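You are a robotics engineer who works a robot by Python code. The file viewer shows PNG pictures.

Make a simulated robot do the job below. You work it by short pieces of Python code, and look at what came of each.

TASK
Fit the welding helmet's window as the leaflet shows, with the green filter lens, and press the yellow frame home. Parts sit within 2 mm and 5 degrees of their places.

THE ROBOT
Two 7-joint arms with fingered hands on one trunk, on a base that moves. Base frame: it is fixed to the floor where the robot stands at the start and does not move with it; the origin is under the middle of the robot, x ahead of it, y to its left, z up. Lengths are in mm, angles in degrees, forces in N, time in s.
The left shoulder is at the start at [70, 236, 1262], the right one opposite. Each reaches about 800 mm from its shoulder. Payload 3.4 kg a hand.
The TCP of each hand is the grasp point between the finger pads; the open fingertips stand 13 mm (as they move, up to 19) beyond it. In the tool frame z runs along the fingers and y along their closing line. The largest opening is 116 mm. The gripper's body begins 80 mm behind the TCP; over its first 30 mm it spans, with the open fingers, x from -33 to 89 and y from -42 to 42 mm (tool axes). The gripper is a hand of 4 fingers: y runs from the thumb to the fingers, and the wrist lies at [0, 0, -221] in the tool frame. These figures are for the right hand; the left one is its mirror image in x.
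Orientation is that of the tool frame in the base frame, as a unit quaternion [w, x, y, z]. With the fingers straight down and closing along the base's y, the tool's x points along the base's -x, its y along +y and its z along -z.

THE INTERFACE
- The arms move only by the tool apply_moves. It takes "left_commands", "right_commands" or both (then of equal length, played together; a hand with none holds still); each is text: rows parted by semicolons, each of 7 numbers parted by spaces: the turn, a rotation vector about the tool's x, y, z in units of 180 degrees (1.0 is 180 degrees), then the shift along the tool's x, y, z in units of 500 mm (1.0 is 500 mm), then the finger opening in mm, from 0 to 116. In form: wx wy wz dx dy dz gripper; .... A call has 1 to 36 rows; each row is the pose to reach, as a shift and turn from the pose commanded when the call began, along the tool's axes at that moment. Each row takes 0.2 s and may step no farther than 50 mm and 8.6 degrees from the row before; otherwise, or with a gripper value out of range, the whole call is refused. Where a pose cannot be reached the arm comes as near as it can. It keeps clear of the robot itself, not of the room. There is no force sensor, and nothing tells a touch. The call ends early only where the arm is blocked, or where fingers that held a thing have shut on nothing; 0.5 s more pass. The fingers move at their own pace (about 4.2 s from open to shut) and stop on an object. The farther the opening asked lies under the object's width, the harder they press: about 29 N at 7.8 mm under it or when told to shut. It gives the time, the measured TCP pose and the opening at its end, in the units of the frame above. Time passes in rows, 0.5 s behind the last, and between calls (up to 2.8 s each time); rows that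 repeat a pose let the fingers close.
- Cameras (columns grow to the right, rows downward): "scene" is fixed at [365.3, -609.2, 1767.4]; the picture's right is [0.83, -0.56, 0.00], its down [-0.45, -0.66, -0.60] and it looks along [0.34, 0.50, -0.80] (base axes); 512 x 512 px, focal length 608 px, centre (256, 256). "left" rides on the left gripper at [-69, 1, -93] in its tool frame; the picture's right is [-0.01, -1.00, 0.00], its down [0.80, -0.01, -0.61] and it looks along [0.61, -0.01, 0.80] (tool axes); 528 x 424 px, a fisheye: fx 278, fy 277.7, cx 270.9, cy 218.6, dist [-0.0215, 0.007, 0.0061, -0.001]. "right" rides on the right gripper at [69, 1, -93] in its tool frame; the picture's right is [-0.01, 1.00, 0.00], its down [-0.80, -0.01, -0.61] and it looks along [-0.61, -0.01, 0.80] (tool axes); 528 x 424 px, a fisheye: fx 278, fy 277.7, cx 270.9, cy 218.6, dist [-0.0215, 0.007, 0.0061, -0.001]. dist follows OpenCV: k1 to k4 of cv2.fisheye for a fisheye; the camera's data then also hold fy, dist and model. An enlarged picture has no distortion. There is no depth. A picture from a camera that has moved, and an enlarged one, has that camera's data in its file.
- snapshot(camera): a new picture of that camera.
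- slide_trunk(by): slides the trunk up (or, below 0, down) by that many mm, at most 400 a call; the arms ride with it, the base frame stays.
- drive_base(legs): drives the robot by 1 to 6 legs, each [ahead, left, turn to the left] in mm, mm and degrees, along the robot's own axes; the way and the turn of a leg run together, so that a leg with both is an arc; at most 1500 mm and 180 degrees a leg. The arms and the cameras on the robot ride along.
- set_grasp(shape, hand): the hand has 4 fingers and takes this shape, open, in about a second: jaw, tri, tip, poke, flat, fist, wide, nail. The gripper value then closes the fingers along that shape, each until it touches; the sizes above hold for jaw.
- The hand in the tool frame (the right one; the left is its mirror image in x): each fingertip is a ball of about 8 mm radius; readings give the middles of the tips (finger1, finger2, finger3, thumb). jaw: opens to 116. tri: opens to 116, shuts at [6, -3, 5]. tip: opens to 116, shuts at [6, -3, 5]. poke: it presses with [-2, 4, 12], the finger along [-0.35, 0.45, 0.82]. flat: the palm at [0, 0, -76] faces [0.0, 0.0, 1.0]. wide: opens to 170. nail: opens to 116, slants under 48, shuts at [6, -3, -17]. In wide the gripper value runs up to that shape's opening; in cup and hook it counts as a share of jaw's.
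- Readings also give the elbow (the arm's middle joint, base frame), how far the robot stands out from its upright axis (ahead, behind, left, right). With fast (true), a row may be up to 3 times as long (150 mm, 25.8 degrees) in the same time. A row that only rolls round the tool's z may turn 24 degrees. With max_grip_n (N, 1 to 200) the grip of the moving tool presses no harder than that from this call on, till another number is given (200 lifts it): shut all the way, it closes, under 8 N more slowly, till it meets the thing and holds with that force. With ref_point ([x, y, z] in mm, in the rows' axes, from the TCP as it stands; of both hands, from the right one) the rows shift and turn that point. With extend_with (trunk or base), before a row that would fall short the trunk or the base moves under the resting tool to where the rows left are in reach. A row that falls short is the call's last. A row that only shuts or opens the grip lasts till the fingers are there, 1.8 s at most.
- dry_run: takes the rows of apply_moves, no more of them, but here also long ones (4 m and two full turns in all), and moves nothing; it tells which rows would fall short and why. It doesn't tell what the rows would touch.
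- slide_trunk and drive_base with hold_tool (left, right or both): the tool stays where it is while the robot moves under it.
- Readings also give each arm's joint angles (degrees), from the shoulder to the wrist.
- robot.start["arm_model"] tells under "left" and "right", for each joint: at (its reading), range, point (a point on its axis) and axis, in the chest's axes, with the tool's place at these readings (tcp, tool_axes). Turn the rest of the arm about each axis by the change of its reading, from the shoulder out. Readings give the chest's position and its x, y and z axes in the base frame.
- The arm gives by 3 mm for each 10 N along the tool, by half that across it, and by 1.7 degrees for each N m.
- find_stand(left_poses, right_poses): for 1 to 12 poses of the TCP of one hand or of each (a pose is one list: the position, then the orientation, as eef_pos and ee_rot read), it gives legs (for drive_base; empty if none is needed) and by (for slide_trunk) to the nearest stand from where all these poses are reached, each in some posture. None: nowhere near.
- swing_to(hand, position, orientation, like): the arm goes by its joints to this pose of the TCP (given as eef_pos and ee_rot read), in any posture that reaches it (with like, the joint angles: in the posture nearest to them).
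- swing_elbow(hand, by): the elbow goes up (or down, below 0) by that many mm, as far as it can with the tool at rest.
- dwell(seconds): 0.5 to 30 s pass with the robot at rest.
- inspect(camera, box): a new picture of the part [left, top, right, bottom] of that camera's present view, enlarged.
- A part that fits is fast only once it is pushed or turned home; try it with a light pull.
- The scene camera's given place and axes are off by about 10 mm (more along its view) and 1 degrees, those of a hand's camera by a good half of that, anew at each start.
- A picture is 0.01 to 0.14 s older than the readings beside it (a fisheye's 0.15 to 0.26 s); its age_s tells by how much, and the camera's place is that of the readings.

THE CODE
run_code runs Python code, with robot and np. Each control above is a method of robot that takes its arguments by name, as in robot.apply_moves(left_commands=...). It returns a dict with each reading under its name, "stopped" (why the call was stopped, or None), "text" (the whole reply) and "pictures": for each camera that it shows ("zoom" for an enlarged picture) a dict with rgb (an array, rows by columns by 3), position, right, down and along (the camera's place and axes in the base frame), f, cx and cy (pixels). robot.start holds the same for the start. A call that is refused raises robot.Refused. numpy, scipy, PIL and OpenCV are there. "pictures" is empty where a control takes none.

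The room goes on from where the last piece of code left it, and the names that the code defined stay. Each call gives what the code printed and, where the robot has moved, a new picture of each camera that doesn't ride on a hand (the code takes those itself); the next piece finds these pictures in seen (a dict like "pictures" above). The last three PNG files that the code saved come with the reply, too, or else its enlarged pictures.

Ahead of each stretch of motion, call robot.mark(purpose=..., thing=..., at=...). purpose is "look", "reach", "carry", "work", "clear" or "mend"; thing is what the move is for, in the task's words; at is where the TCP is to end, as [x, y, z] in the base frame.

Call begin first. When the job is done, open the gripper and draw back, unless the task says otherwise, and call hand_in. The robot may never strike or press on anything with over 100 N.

Request:
begin()

```text
The code runs in /workdir/runs/start0.
t: 0.0
left_eef_pos: [561.4, 122.0, 1081.4]
left_ee_rot: [-0.001, 0.0, 1.0, 0.0]
left_finger_gap: 115.8
left_shape: jaw
left_fingertips: [[-19.0, 66.6, 5.1], [18.8, 66.0, 3.8], [19.8, -66.7, 5.5], [-18.9, -65.9, 5.0]]
left_joint angles: [70.0, 15.2, -47.6, 71.2, 56.7, -115.4, 130.8]
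left_elbow: [331.2, 289.7, 1186.0]
right_eef_pos: [360.5, -200.0, 1146.0]
right_ee_rot: [0.0, 0.0, 1.0, 0.001]
right_finger_gap: 115.8
right_shape: jaw
right_fingertips: [[19.0, 65.9, 5.4], [-19.1, 66.0, 5.1], [-18.6, -65.8, 5.1], [18.9, -65.8, 5.9]]
right_joint angles: [-15.3, 139.5, 30.2, 127.4, -46.7, 67.8, 139.0]
right_elbow: [152.5, -403.6, 1465.5]
trunk travel left (down, up): [-768.0, 172.0]
robot x, y, heading: [2.3, -0.9, -0.0]
stands out: [657.0, 263.0, 364.0, 477.0]
chest position: [2.9, -0.3, 1261.2]
chest axes: [[1.0, 0.0, -0.0028], [0.0, 1.0, 0.0005], [0.0028, -0.0005, 1.0]]
at 0 s; pictures: scene
```

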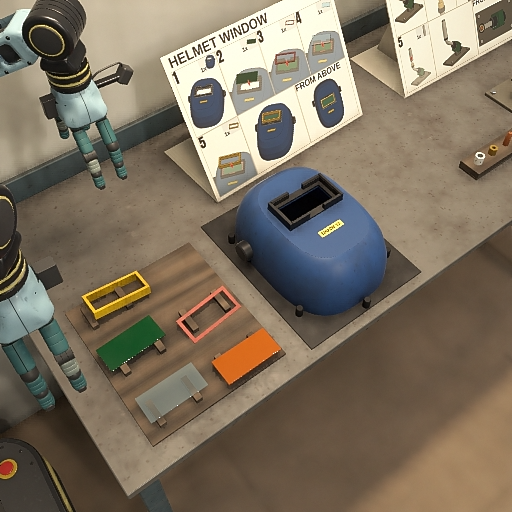

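```python
from PIL import Image
import json
def sv(p,name): Image.fromarray(p['rgb']).save(name)
print(robot.start.keys())
print(robot.start['arm_model'])
r=robot.inspect(camera='scene',box=[155,0,365,210]); z=r['pictures']['zoom']; print({k:v for k,v in z.items() if k!='rgb'},z['rgb'].shape); sv(z,'a.png')
r=robot.inspect(camera='scene',box=[60,230,290,460]); sv(r['pictures']['zoom'],'b.png')
r=robot.inspect(camera='scene',box=[255,155,355,255]); sv(r['pictures']['zoom'],'c.png')
```

```text
dict_keys(['stopped', 'text', 't', 'left_eef_pos', 'left_ee_rot', 'left_finger_gap', 'left_shape', 'left_fingertips', 'left_joint angles', 'left_elbow', 'right_eef_pos', 'right_ee_rot', 'right_finger_gap', 'right_shape', 'right_fingertips', 'right_joint angles', 'right_elbow', 'trunk travel left (down, up)', 'robot x, y, heading', 'stands out', 'chest position', 'chest axes', 'pictures', 'arm_model'])
{'left': {'at': [70.02, 15.25, -47.62, 71.17, 56.67, -115.42, 130.76], 'range': [[-66.0, 170.0], [-23.0, 147.0], [-147.0, 147.0], [2.0, 144.0], [-164.0, 164.0], [-115.0, 115.0], [-172.0, 172.0]], 'point': [[66.5, 169.8, 0.2], [66.5, 236.7, 0.2], [141.0, 258.2, -26.7], [326.6, 288.1, -73.0], [413.6, 244.6, -45.2], [554.4, 122.9, 44.1], [554.7, 122.9, -10.9]], 'axis': [[0.0, -1.0, 0.0005], [0.3391, 0.0004, 0.9408], [-0.9077, -0.2628, 0.3273], [-0.0838, -0.6506, -0.7548], [-0.6823, 0.5895, -0.4325], [-0.6529, -0.7575, -0.0026], [-0.0044, 0.0004, 1.0]], 'slides': [False, False, False, False, False, False, False], 'tcp': [555.4, 122.9, -177.4], 'tool_axes': [[-1.0, 0.0, -0.0044], [0.0, 1.0, -0.0004], [0.0044, -0.0004, -1.0]]}, 'right': {'at': [-15.28, 139.51, 30.25, 127.45, -46.71, 67.76, 138.99], 'range': [[-66.0, 170.0], [-23.0, 147.0], [-147.0, 147.0], [2.0, 144.0], [-164.0, 164.0], [-115.0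, 115.0], [-172.0, 172.0]], 'point': [[66.5, -168.6, 0.4], [66.5, -235.5, 0.4], [82.8, -288.7, 60.7], [147.2, -402.0, 203.9], [226.9, -342.2, 185.7], [352.6, -198.0, 108.3], [352.8, -198.0, 53.3]], 'axis': [[0.0, -1.0, 0.0005], [-0.9654, 0.0001, 0.261], [0.1985, -0.6489, 0.7345], [-0.34, 0.6573, 0.6726], [0.6091, 0.6988, -0.3751], [-0.7547, 0.6561, -0.0032], [0.0048, 0.0006, -1.0]], 'slides': [False, False, False, False, False, False, False], 'tcp': [353.6, -197.9, -113.1], 'tool_axes': [[-1.0, -0.0002, -0.0048], [-0.0002, 1.0, 0.0006], [0.0048, 0.0006, -1.0]]}}
{'position': array([ 365.3, -609.2, 1767.4]), 'right': array([ 0.8258, -0.5639,  0.    ]), 'down': array([-0.4509, -0.6604, -0.6004]), 'along': array([ 0.3386,  0.4958, -0.7997]), 'f': 1481.6, 'cx': 246.2, 'cy': 624.2, 'age_s': 0.107} (512, 512, 3)
at 0 s; pictures: a.png, b.png, c.png
```

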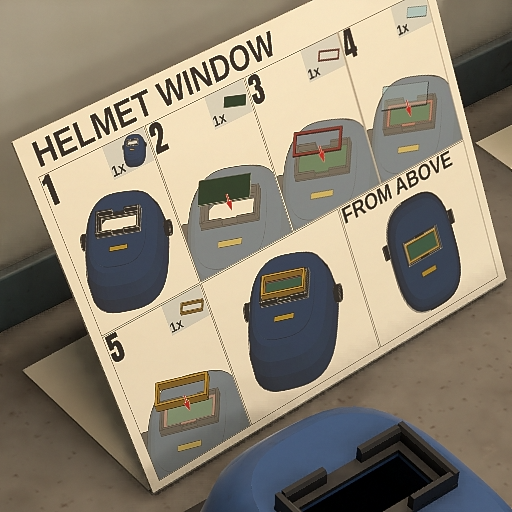

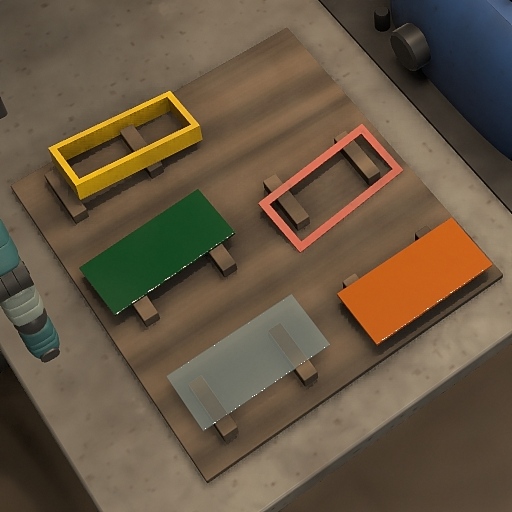

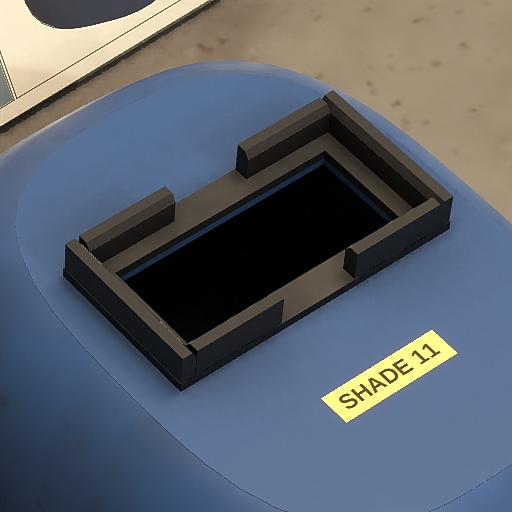

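```python
def zoom(cam,box,name=None):
    r=robot.inspect(camera=cam,box=box); z=r['pictures']['zoom']
    if name: sv(z,name)
    return z
ims=[zoom('scene',b)['rgb'] for b in ([210,25,295,110],[265,0,350,85],[190,115,275,200],[245,85,330,170])]
Image.fromarray(np.vstack([np.hstack(ims[:2]),np.hstack(ims[2:])])).save('a.png')
sv(robot.snapshot(camera='left')['pictures']['left'],'b.png')
sv(robot.snapshot(camera='right')['pictures']['right'],'c.png')
```

```text
at 0 s; pictures: a.png, b.png, c.png
```

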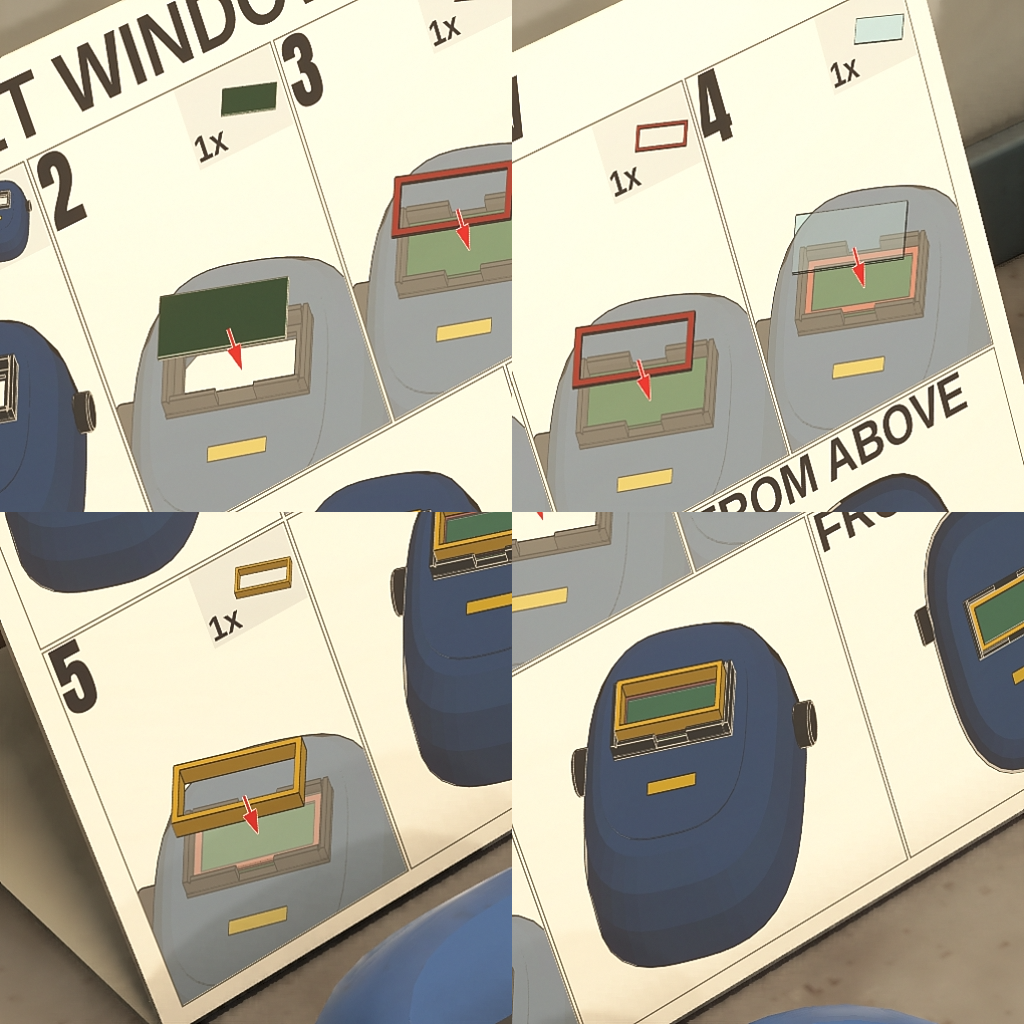

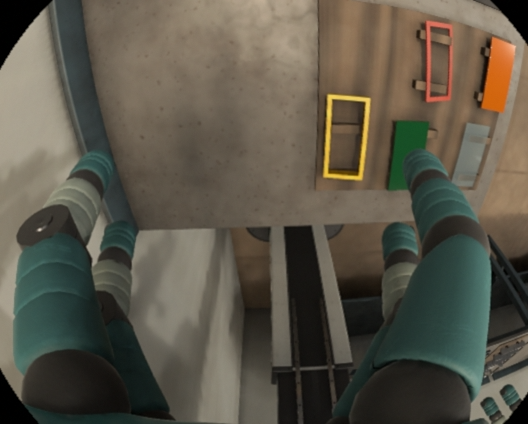

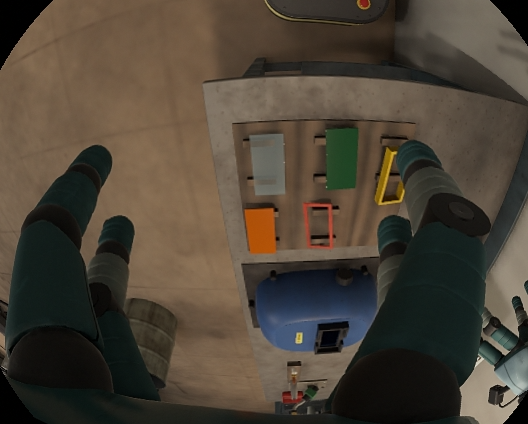

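```python
def meta(z): return {k:(np.round(v,4).tolist() if isinstance(v,np.ndarray) else v) for k,v in z.items() if k!='rgb'}
L0=zoom('left',[310,0,528,218],'a.png'); R0=zoom('right',[230,105,430,305],'b.png'); R0h=zoom('right',[290,295,375,380],'c.png')
for z in (L0,R0,R0h): print(meta(z),z['rgb'].shape)
print(meta(robot.snapshot(camera='right')['pictures']['right']))
print(meta(robot.snapshot(camera='left')['pictures']['left']))
```

```text
{'position': [630.2, 122.0, 1174.1], 'right': [0.0088, -1.0, 0.0001], 'down': [-0.7932, -0.0069, 0.6089], 'along': [-0.6089, -0.0054, -0.7933], 'f': 246.5, 'cx': -0.8, 'cy': 528.4, 'age_s': 0.219} (528, 528, 3)
{'position': [290.9, -200.6, 1238.4], 'right': [0.011, 1.0, 0.0009], 'down': [0.7947, -0.0093, 0.607], 'along': [0.607, -0.006, -0.7947], 'f': 609.2, 'cx': 99.2, 'cy': 303.7, 'age_s': 0.165} (528, 528, 3)
{'position': [290.9, -200.6, 1238.4], 'right': [0.011, 1.0, 0.0009], 'down': [0.7947, -0.0093, 0.607], 'along': [0.607, -0.006, -0.7947], 'f': 1255.9, 'cx': -65.2, 'cy': -355.7, 'age_s': 0.165} (528, 528, 3)
{'position': [290.9, -200.6, 1238.4], 'right': [0.011, 1.0, 0.0009], 'down': [0.7947, -0.0093, 0.607], 'along': [0.607, -0.006, -0.7947], 'f': 278.0, 'cx': 270.9, 'cy': 218.6, 'fy': 277.7, 'dist': [-0.0215, 0.007, 0.0061, -0.001], 'model': 'fisheye', 'age_s': 0.165}
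{'position': [630.2, 122.0, 1174.1], 'right': [0.0088, -1.0, 0.0001], 'down': [-0.7932, -0.0069, 0.6089], 'along': [-0.6089, -0.0054, -0.7933], 'f': 278.0, 'cx': 270.9, 'cy': 218.6, 'fy': 277.7, 'dist': [-0.0215, 0.007, 0.0061, -0.001], 'model': 'fisheye', 'age_s': 0.219}
at 0 s; pictures: a.png, b.png, c.png
```

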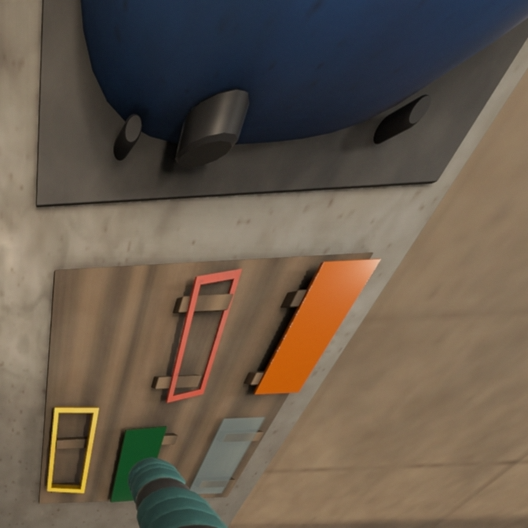

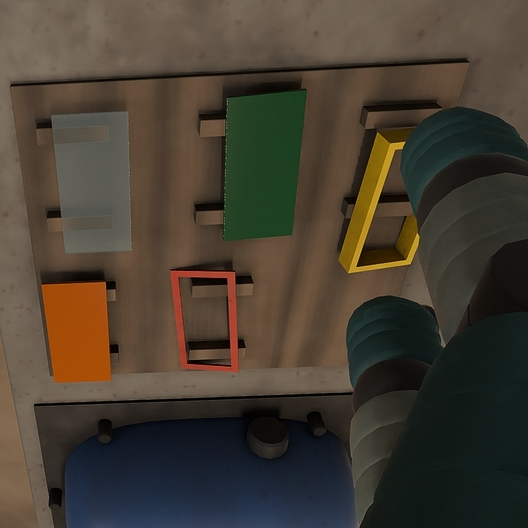

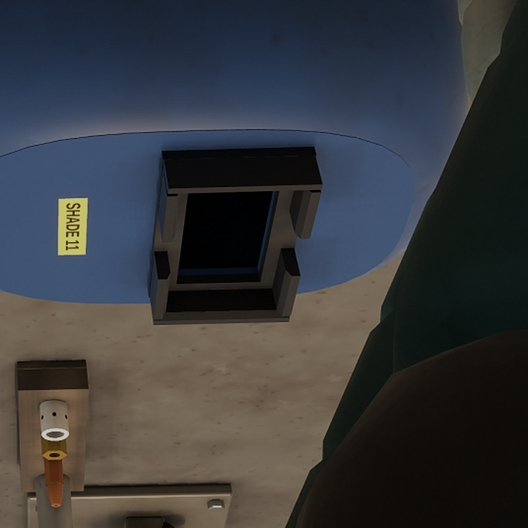

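```python
Sy=zoom('scene',[72,255,157,340],'a.png')
Ry=zoom('right',[355,130,440,215],'b.png')
Ly=zoom('left',[300,90,395,185],'c.png')
```

```text
at 0 s; pictures: a.png, b.png, c.png
```

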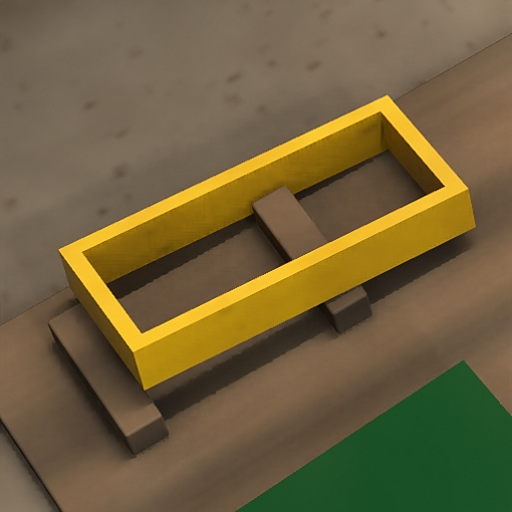

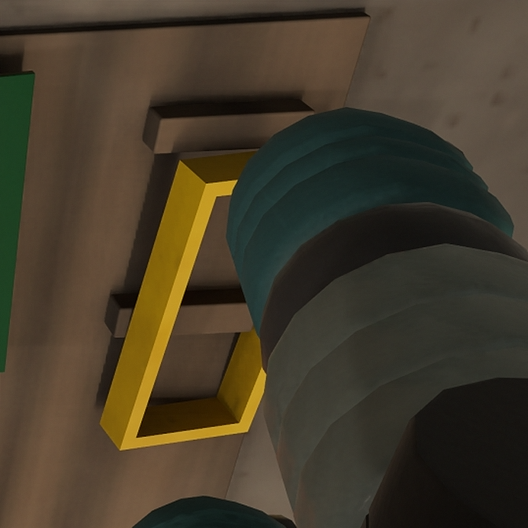

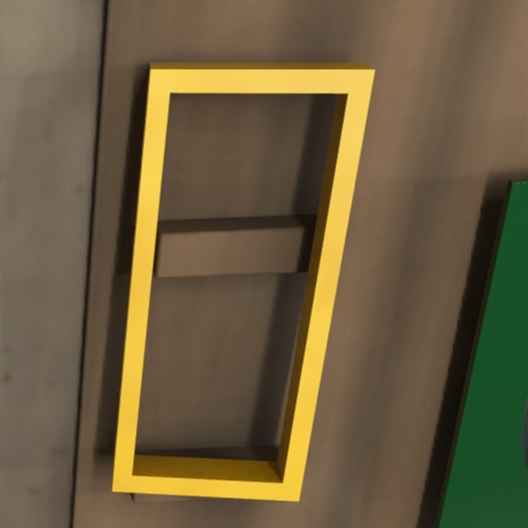

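```python
import cv2
from scipy.spatial.transform import Rotation as Rot
from scipy.optimize import least_squares
np.set_printoptions(precision=2,suppress=True,linewidth=160)
def axes(p): 
    return np.array([p['right'],p['down'],p['along']],float)
def ray(p,uv):
    if p.get('model')=='fisheye':
        K=np.array([[p['f'],0,p['cx']],[0,p['fy'],p['cy']],[0,0,1.]])
        x,y=cv2.fisheye.undistortPoints(np.array([[uv]],float),K,np.array(p['dist']))[0,0]
    else: x,y=(uv[0]-p['cx'])/p['f'],(uv[1]-p['cy'])/p['f']
    d=np.array([x,y,1.])@axes(p); return np.array(p['position'],float),d/np.linalg.norm(d)
def proj(p,P):
    P=np.atleast_2d(np.array(P,float)); q=(P-np.array(p['position']))@np.linalg.inv(axes(p))
    if p.get('model')=='fisheye':
        K=np.array([[p['f'],0,p['cx']],[0,p['fy'],p['cy']],[0,0,1.]])
        return cv2.fisheye.distortPoints((q[:,:2]/q[:,2:]).reshape(-1,1,2),K,np.array(p['dist'])).reshape(-1,2)
    return q[:,:2]/q[:,2:]*p['f']+[p['cx'],p['cy']]
def tri(obs):
    A=np.zeros((3,3));b=np.zeros(3);rs=[ray(p,uv) for p,uv in obs]
    for o,d in rs:
        M=np.eye(3)-np.outer(d,d);A+=M;b+=M@o
    X=np.linalg.solve(A,b)
    return X,[round(float(np.linalg.norm(np.cross(X-o,d))),1) for o,d in rs]
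def onz(p,uv,z):
    o,d=ray(p,uv); return o+d*(z-o[2])/d[2]
print(tri([(Sy,(59,249)),(Ly,(112,491))]))
print(tri([(Sy,(388,95)),(Ly,(149,69)),(Ry,(248,432))]),tri([(Ly,(149,69)),(Ry,(248,432))]))
print(tri([(Sy,(469,189)),(Ly,(375,69)),(Ry,(122,450))]),tri([(Ly,(375,69)),(Ry,(122,450))]))
print(tri([(Sy,(135,350)),(Ly,(299,501)),(Ry,(206,184))]),tri([(Ly,(299,501)),(Ry,(206,184))]))
Sg=zoom('scene',[88,303,173,388]); Sr=zoom('scene',[166,272,251,357]); Sc=zoom('scene',[128,350,213,435]); Sh=zoom('scene',[262,158,347,243])
Image.fromarray(np.vstack([np.hstack([Sg['rgb'],Sr['rgb']]),np.hstack([Sc['rgb'],Sh['rgb']])])).save('a.png')
Rg=zoom('right',[300,115,385,200]); Rr=zoom('right',[278,183,363,268]); Rc=zoom('right',[225,122,310,207]); Rh=R0h
Image.fromarray(np.vstack([np.hstack([Rg['rgb'],Rr['rgb']]),np.hstack([Rc['rgb'],Rh['rgb']])])).save('b.png')
Lg=zoom('left',[370,112,455,197]); Lr=zoom('left',[392,15,482,105]); Lc=zoom('left',[428,115,513,200]); 
Image.fromarray(np.vstack([np.hstack([Lg['rgb'],Lr['rgb']]),np.hstack([Lc['rgb'],Ly['rgb']])])).save('c.png')
```

```text
(array([448.37,  53.28, 854.41]), [6.3, 6.3])
(array([559.04,  52.08, 839.97]), [11.4, 4.2, 9.8]) (array([563.4 ,  48.85, 830.62]), [2.9, 2.9])
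(array([560.76,   0.35, 849.8 ]), [11.3, 4.9, 9.4]) (array([565.17,  -3.91, 840.23]), [2.0, 2.0])
(array([450.75,  -2.71, 860.29]), [10.9, 3.7, 9.1]) (array([452.44,  -6.91, 852.52]), [2.5, 2.5])
at 0 s; pictures: a.png, b.png, c.png
```

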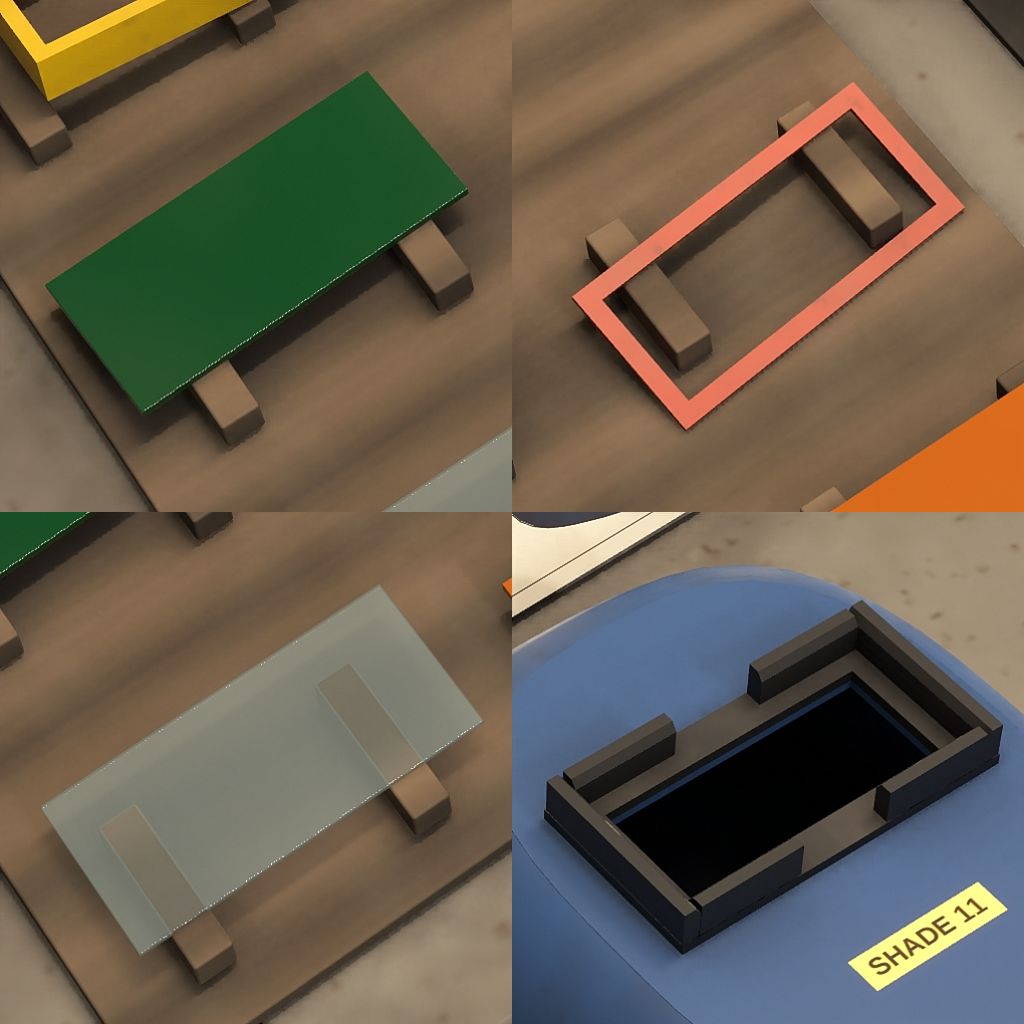

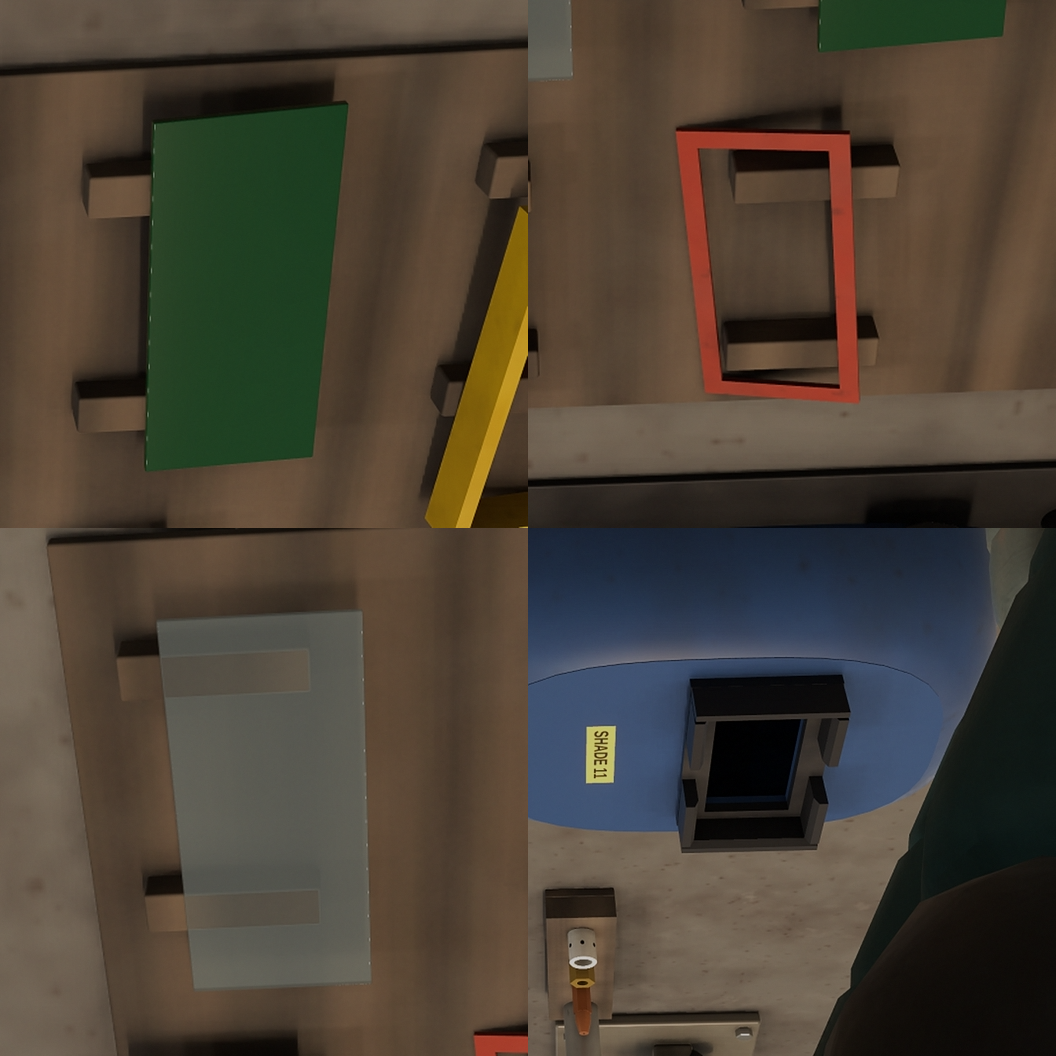

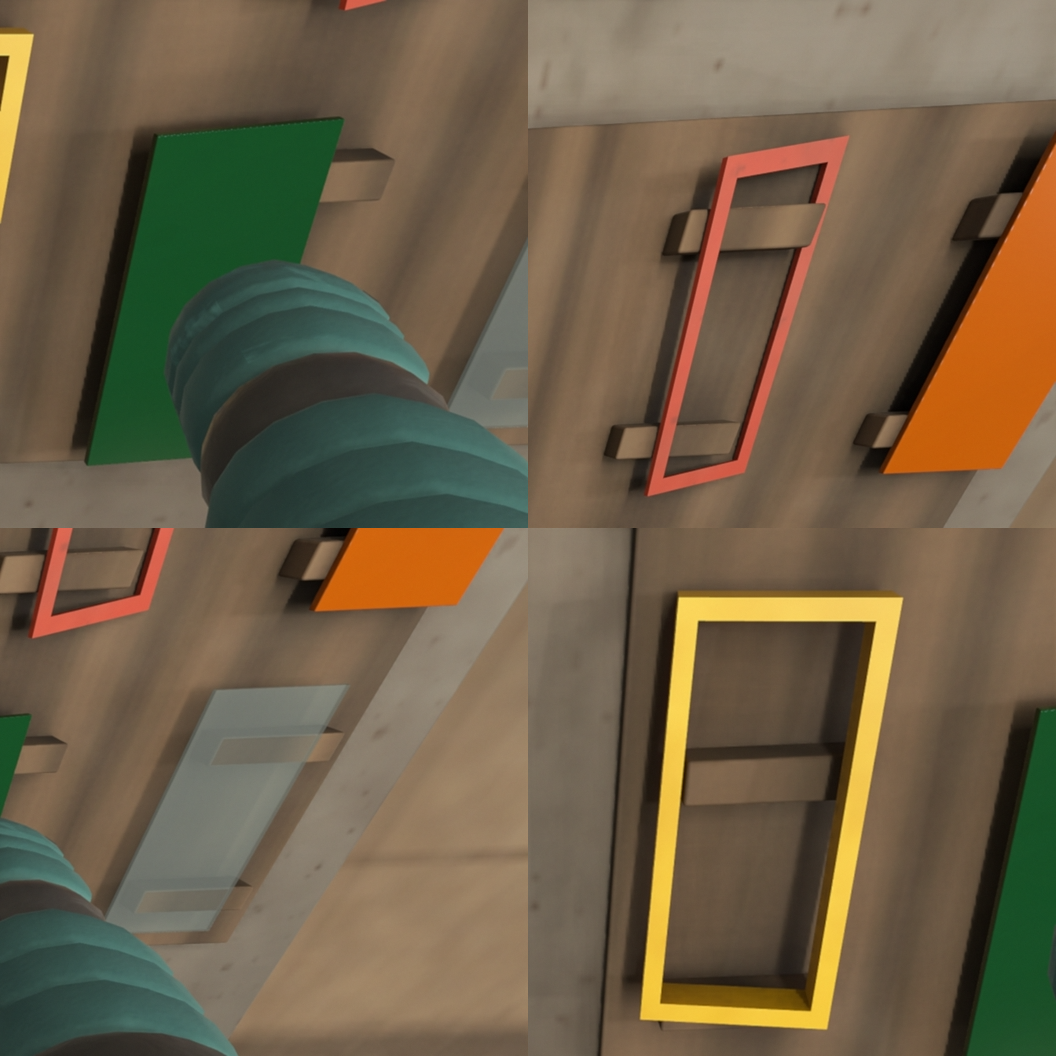

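```python
Sb1=zoom('scene',[40,280,125,365]); Sb2=zoom('scene',[160,205,245,290]); Sb3=zoom('scene',[235,305,320,390]); Sb4=zoom('scene',[105,420,190,505])
def grid(ps,name,n=2):
    ims=[p['rgb'] if isinstance(p,dict) else p for p in ps]
    h=max(i.shape[0] for i in ims); w=max(i.shape[1] for i in ims)
    rows=(len(ims)+n-1)//n
    G=np.zeros((h*rows,w*n,3),np.uint8)
    for k,i in enumerate(ims): G[(k//n)*h:(k//n)*h+i.shape[0],(k%n)*w:(k%n)*w+i.shape[1]]=i
    Image.fromarray(G).save(name)
grid([Sb1,Sb2,Sb3,Sb4],'a.png')
Rf=[zoom('right',b) for b in ([50,125,135,210],[375,120,460,205],[75,195,160,280],[350,195,435,280])]
grid(Rf,'b.png')
Ro=zoom('right',[220,190,305,275]); Rt=zoom('right',[190,50,275,135]); Rb=zoom('right',[250,0,410,160]); Lo=zoom('left',[440,30,525,115])
grid([Ro,Rt,Rb,Lo],'c.png')
RF0=robot.snapshot(camera='right')['pictures']['right']; LF0=robot.snapshot(camera='left')['pictures']['left']; SF0=robot.snapshot(camera='scene')['pictures']['scene']
```

```text
at 0 s; pictures: a.png, b.png, c.png
```

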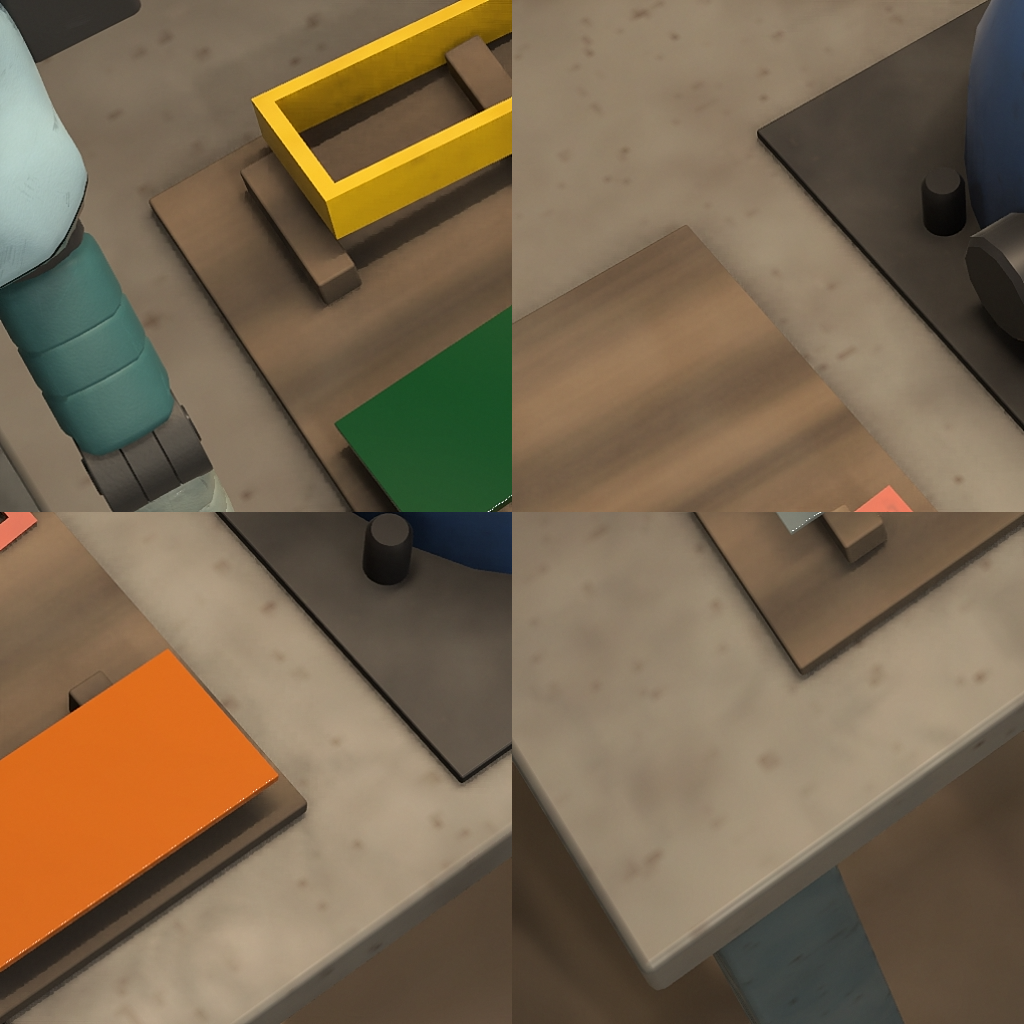

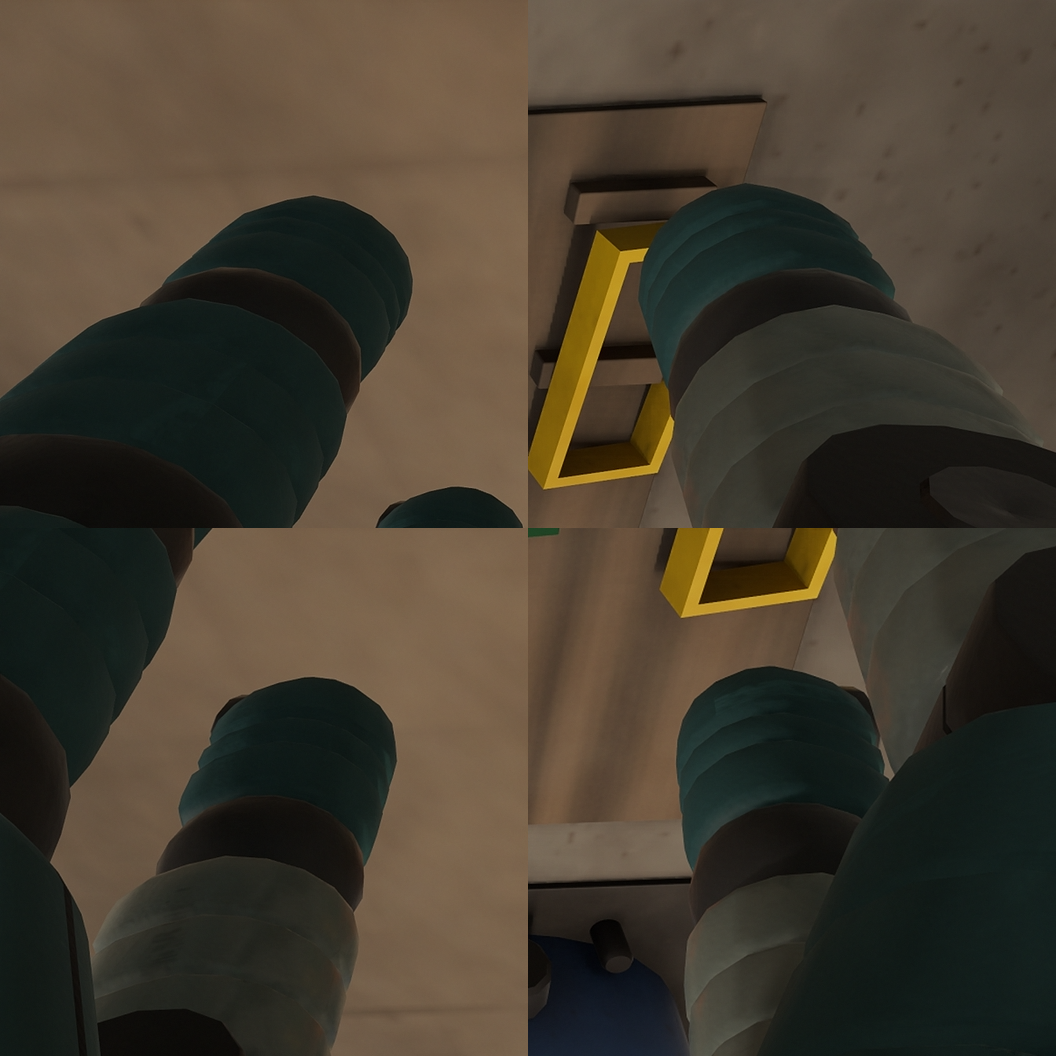

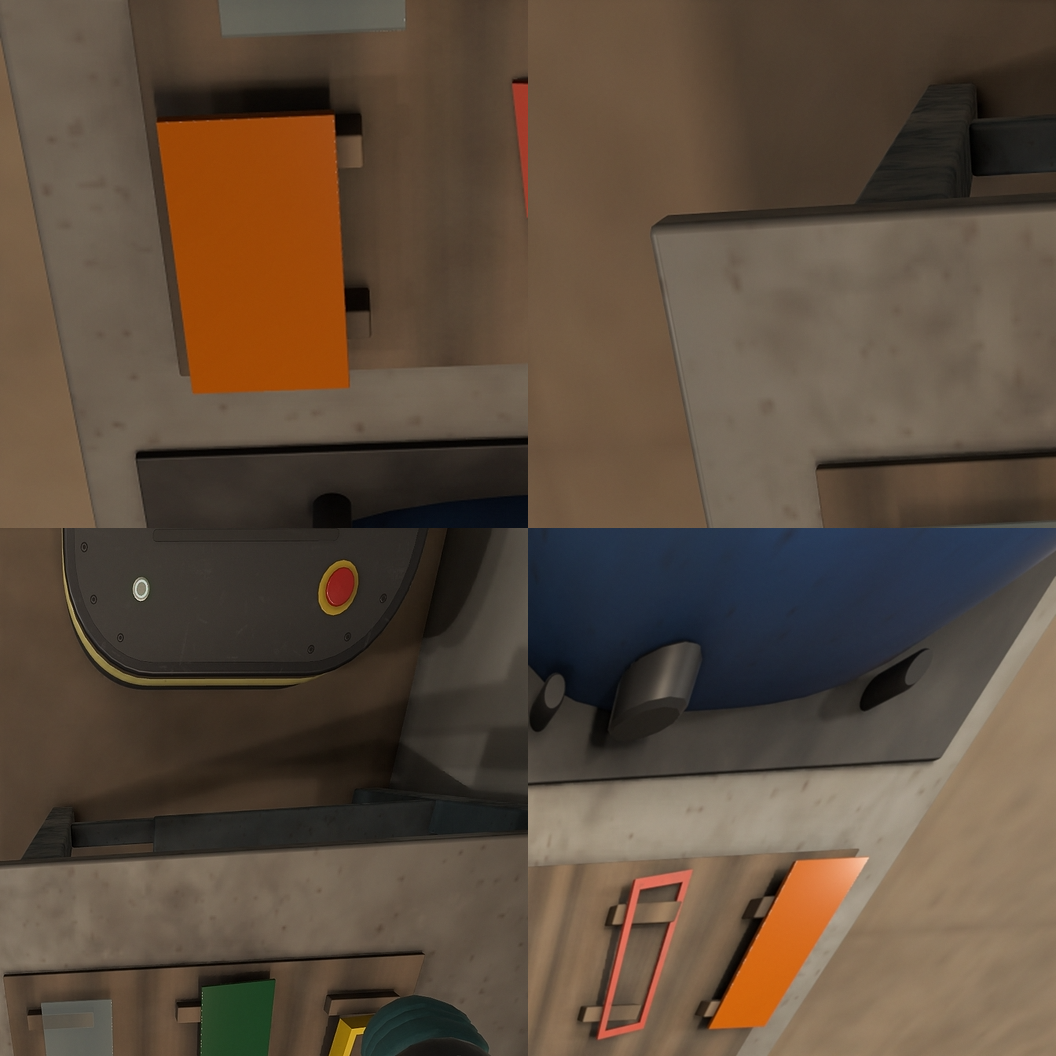

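```python
OBS=[]  # (cam, pic, name, uv)
def add(cam,p,pre,**k):
    for n,uv in k.items(): OBS.append((cam,p,pre+n,np.array(uv,float)))
add('S',Sg,'g',mp=(46,286),pp=(367,71),pm=(467,189),mm=(141,409)); add('R',Rg,'g',mm=(153,124),mp=(348,104),pp=(312,457),pm=(147,471)); add('L',Lg,'g',pp=(157,136),pm=(343,119),mp=(88,465))
add('S',Sr,'r',mp=(60,297),pp=(341,82),pm=(452,207),mm=(174,429)); add('R',Rr,'r',mm=(148,131),mp=(322,134),pp=(331,403),pm=(178,392)); add('L',Lr,'r',pp=(197,157),pm=(321,136),mm=(217,472),mp=(120,496))
add('S',Sc,'c',mp=(42,294),pp=(380,73),pm=(482,207),mm=(140,441)); add('R',Rc,'c',mm=(157,94),mp=(362,84),pp=(371,455),pm=(194,461)); add('L',Lc,'c',pp=(216,162),pm=(350,157),mm=(212,403))
add('S',Sy,'y',mp=(59,249),pp=(388,95),pm=(469,189),mm=(135,350)); add('R',Ry,'y',mm=(206,184),pm=(122,450),pp=(248,432)); add('L',Ly,'y',pp=(149,69),pm=(375,69),mm=(299,501),mp=(112,491))
add('S',Sb1,'b',mp=(150,203));add('S',Sb2,'b',pp=(174,225));add('S',Sb3,'b',pm=(306,291));add('S',Sb4,'b',mm=(291,158))
add('R',Rt,'b',mm=(289,467));add('R',Rf[1],'b',mp=(237,101));add('R',Ro,'b',pm=(180,376));add('L',L0,'b',pp=(55,269),pm=(372,253),mp=(40,502))
add('S',Sb2,'m',mp=(246,131));add('S',Sb3,'m',mm=(462,264));add('R',Ro,'m',mm=(136,459));add('L',L0,'m',mp=(37,205),mm=(435,181))
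add('S',Sb3,'o',pp=(168,138),pm=(278,263));add('R',Ro,'o',pp=(350,387),pm=(193,393));add('L',Lo,'o',pp=(267,333),pm=(340,329))
add('S',Sh,'ht',mp=(35,268),mm=(172,404),pp=(350,88),pm=(491,213));add('R',R0h,'ht',mm=(167,188),mp=(322,184),pp=(289,321),pm=(153,324))
add('S',Sh,'hb',mp=(32,306),mm=(171,441));add('R',R0h,'hb',mm=(162,151),mp=(315,147))
add('S',Sb4,'t',mm=(137,452));add('R',Rt,'t',mm=(127,232))
def corr(p,c):
    q={k:v for k,v in p.items()}; A=axes(p)
    U,_,Vt=np.linalg.svd(A); A=U@Vt
    q['position']=np.array(p['position'],float)+c[3:]@A
    A2=Rot.from_rotvec(np.radians(c[:3])).as_matrix().T@A
    q['right'],q['down'],q['along']=A2; return q
CAL={k:np.zeros(6) for k in 'SLR'}
def BA(flat=('g','c','b','m','ht','hb'),verbose=True):
    names=sorted({o[2] for o in OBS}); names=[n for n in names if sum(o[2]==n for o in OBS)>1]
    X0=np.array([tri([(corr(o[1],CAL[o[0]]),o[3]) for o in OBS if o[2]==n])[0] for n in names])
    ix={n:i for i,n in enumerate(names)}; ob=[o for o in OBS if o[2] in ix]
    pics={}
    for o in ob: pics.setdefault(id(o[1]),[]).append(o)
    def f(v):
        C={k:v[6*i:6*i+6] for i,k in enumerate('SLR')}; X=v[18:].reshape(-1,3); r=[]
        for l in pics.values():
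            q=corr(l[0][1],C[l[0][0]]); r.append(((proj(q,X[[ix[o[2]] for o in l]])-np.array([o[3] for o in l]))/1.2).ravel())
        for k,s in (('S',(.7,7)),('L',(.4,4)),('R',(.4,4))): r+= [C[k][:3]/s[0],C[k][3:]/s[1]]
        for g in flat:
            z=np.array([X[ix[n],2] for n in names if n[:-2]==g]); r.append((z-z.mean())/0.15)
        return np.concatenate(r)
    s=least_squares(f,np.concatenate([CAL[k] for k in 'SLR']+[X0.ravel()]),loss='soft_l1')
    for i,k in enumerate('SLR'): CAL[k]=s.x[6*i:6*i+6]
    X=s.x[18:].reshape(-1,3); sd=np.sqrt(np.diag(np.linalg.inv(s.jac.T@s.jac)))
    if verbose:
        print('rms',np.sqrt(np.mean(s.fun**2)),CAL, sd[:18])
        for n in names: print(n,X[ix[n]],sd[18+3*ix[n]:21+3*ix[n]])
    return dict(zip(names,X))
PT=BA()
for g in ('g','r','c','y','ht'):
    P=[PT[g+k] for k in ('mm','pm','pp','mp')]
    u=(P[1]-P[0]+P[2]-P[3])/2; v=(P[3]-P[0]+P[2]-P[1])/2
    print(g,np.mean(P,0),np.linalg.norm(u),np.linalg.norm(v),'yaw',np.degrees(np.arctan2(u[1],u[0])),'slopes',np.degrees(np.arcsin(u[2]/np.linalg.norm(u))),np.degrees(np.arcsin(v[2]/np.linalg.norm(v))))
```

```text
rms 0.5448678108336599 {'S': array([-0.29,  0.3 ,  0.24,  7.9 ,  1.69, -7.47]), 'L': array([ 0.34, -0.04,  0.34,  1.45,  2.26,  5.41]), 'R': array([ 0.33,  0.16, -0.17,  7.93,  3.16,  1.58])} [0.22 0.24 0.25 6.45 4.87 9.46 0.22 0.24 0.29 4.08 3.98 4.62 0.18 0.26 0.26 4.84 4.5  3.44]
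bmm [ 424.83 -253.72  820.65] [4.04 5.11 6.37]
bmp [411.31  51.98 820.67] [4.08 4.35 6.37]
bpm [ 694.89 -241.52  820.71] [5.1  5.   6.37]
bpp [682.07  65.21 820.69] [5.   4.43 6.37]
cmm [ 439.69 -225.59  836.07] [4.01 4.9  6.21]
cmp [ 437.67 -173.94  836.01] [3.98 4.61 6.21]
cpm [ 549.3  -220.54  836.03] [4.24 4.82 6.21]
cpp [ 547.35 -168.98  835.97] [4.21 4.54 6.21]
gmm [ 428.69 -108.37  836.9 ] [3.96 4.37 6.17]
gmp [423.7  -57.46 836.85] [3.98 4.2  6.17]
gpm [538.06 -98.26 836.86] [4.14 4.24 6.17]
gpp [533.33 -46.83 836.87] [4.13 4.12 6.17]
hbmm [806.34 -95.83 932.39] [5.84 4.35 5.56]
hbmp [803.17 -29.4  932.4 ] [5.82 4.27 5.57]
htmm [805.93 -95.76 949.56] [5.82 4.34 5.46]
htmp [803.63 -29.99 949.55] [5.8  4.25 5.47]
htpm [930.35 -90.22 949.53] [6.99 4.55 5.47]
htpp [927.83 -24.43 949.52] [6.96 4.5  5.47]
mmm [ 737.65 -259.7   819.29] [5.42 5.16 6.44]
mmp [722.93  86.82 819.32] [5.29 4.57 6.44]
opm [ 687.92 -235.99  836.72] [5.01 4.95 6.24]
opp [ 685.84 -184.18  836.22] [4.96 4.65 6.25]
rmm [ 573.94 -136.11  824.13] [4.3  4.39 6.32]
rmp [566.13 -86.47 837.88] [4.25 4.21 6.19]
rpm [ 682.96 -119.06  824.2 ] [4.91 4.37 6.34]
rpp [675.55 -69.16 837.27] [4.84 4.2  6.22]
tmm [ 357.11 -295.64  814.88] [4.2  5.48 6.41]
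ymm [452.31  -2.96 858.53] [4.   4.09 5.96]
ymp [450.21  48.47 849.28] [4.05 4.13 6.06]
ypm [562.    -0.75 847.28] [4.24 4.06 6.09]
ypp [560.12  50.91 837.95] [4.27 4.11 6.2 ]
g [480.94 -77.73 836.87] 109.98684931657398 51.39493235905697 yaw 5.410854151686987 slopes -0.005195019697399085 -0.021647649135458236
r [ 624.65 -102.7   830.87] 110.55920624059048 52.10374774078756 yaw 8.940018611749613 slopes -0.14010339472928088 14.917685495405705
c [ 493.5  -197.26  836.02] 109.7607897905125 51.64583561011585 yaw 2.614732850483275 slopes -0.022148575382162645 -0.06033612436707051
y [506.16  23.92 848.26] 110.40249185730005 52.4165250057852 yaw 1.211880466912997 slopes -5.8691814263925455 -10.210180459363812
ht [866.94 -60.1  949.54] 124.43395125275771 65.82263167099198 yaw 2.557658438568502 slopes -0.01191198695783523 -0.007178713411483667
at 0 s; pictures: none, as the robot has not moved
```

```python
def Rdown(yaw): return Rot.from_euler('z',yaw,degrees=True)*Rot.from_matrix(np.diag([-1.,1,-1]))
def quat(R): q=R.as_quat(); return [float(q[3]),float(q[0]),float(q[1]),float(q[2])]
def fromq(q): return Rot.from_quat([q[1],q[2],q[3],q[0]])
poses=[[481,-78,835]+quat(Rdown(5.4)),[625,-103,833]+quat(Rdown(9)),[493,-197,835]+quat(Rdown(2.6)),[506,24,845]+quat(Rdown(1)),[866,-60,945]+quat(Rdown(2.5)),[866,-60,1010]+quat(Rdown(2.5))]
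print(robot.find_stand(left_poses=poses)['text']); print(robot.find_stand(right_poses=poses)['text'])
Rc_=corr(RF0,CAL['R']); Sc_=corr(SF0,CAL['S']); Lc_=corr(LF0,CAL['L'])
print('barrel',onz(Rc_,(150,300),0),onz(Rc_,(177,318),0),onz(Rc_,(128,298),0))
print('leg',onz(corr(Rt,CAL['R']),(403,85),0),onz(corr(Rt,CAL['R']),(448,85),0))
for z in (200,300): print('base front',onz(corr(Rb,CAL['R']),(200,160),z),onz(corr(Rb,CAL['R']),(62,20),z))
print('leaflet',onz(Sc_,(217,202),817),onz(Sc_,(362,115),817),[onz(Sc_,(160,58),z) for z in (1000,1050,1100)])
print('floor seen',[onz(Rc_,uv,0) for uv in [(60,5),(5,60),(2,200),(150,2)]])
print('wall behind',[onz(Lc_,uv,0) for uv in [(250,310),(350,303),(515,285)]])
grid([zoom('right',[0,0,260,260]),zoom('left',[380,180,528,424]),zoom('right',[90,260,250,420])],'a.png')
```

```text
legs: [[525.0, -525.0, 0.0]]
by: 0.0
legs: [[525.0, -525.0, 0.0], [0.0, 0.0, 90.0]]
by: -200.0
barrel [ 2059.81 -1196.02     0.  ] [ 2305.56 -1020.53     0.  ] [ 2062.87 -1413.1      0.  ]
leg [ 372.5 -249.7    0. ] [ 372.77 -212.95    0.  ]
base front [221.12 -29.34 200.  ] [  86.49 -219.01  200.  ]
base front [228.18 -45.06 300.  ] [ 106.51 -216.48  300.  ]
leaflet [786.87 126.63 817.  ] [1217.11  163.54  817.  ] [array([ 824.45,  389.98, 1000.  ]), array([ 794.94,  324.7 , 1050.  ]), array([ 765.42,  259.41, 1100.  ])]
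floor seen [array([  -82.32, -1214.83,     0.  ]), array([   72.64, -1719.8 ,     0.  ]), array([ 1027.46, -2329.75,     0.  ]), array([  54.17, -710.69,    0.  ])]
wall behind [array([-1118.38,   266.04,     0.  ]), array([-1056.12,  -481.58,     0.  ]), array([-1125.88, -2423.95,     0.  ])]
at 0 s; pictures: scene, a.png
```

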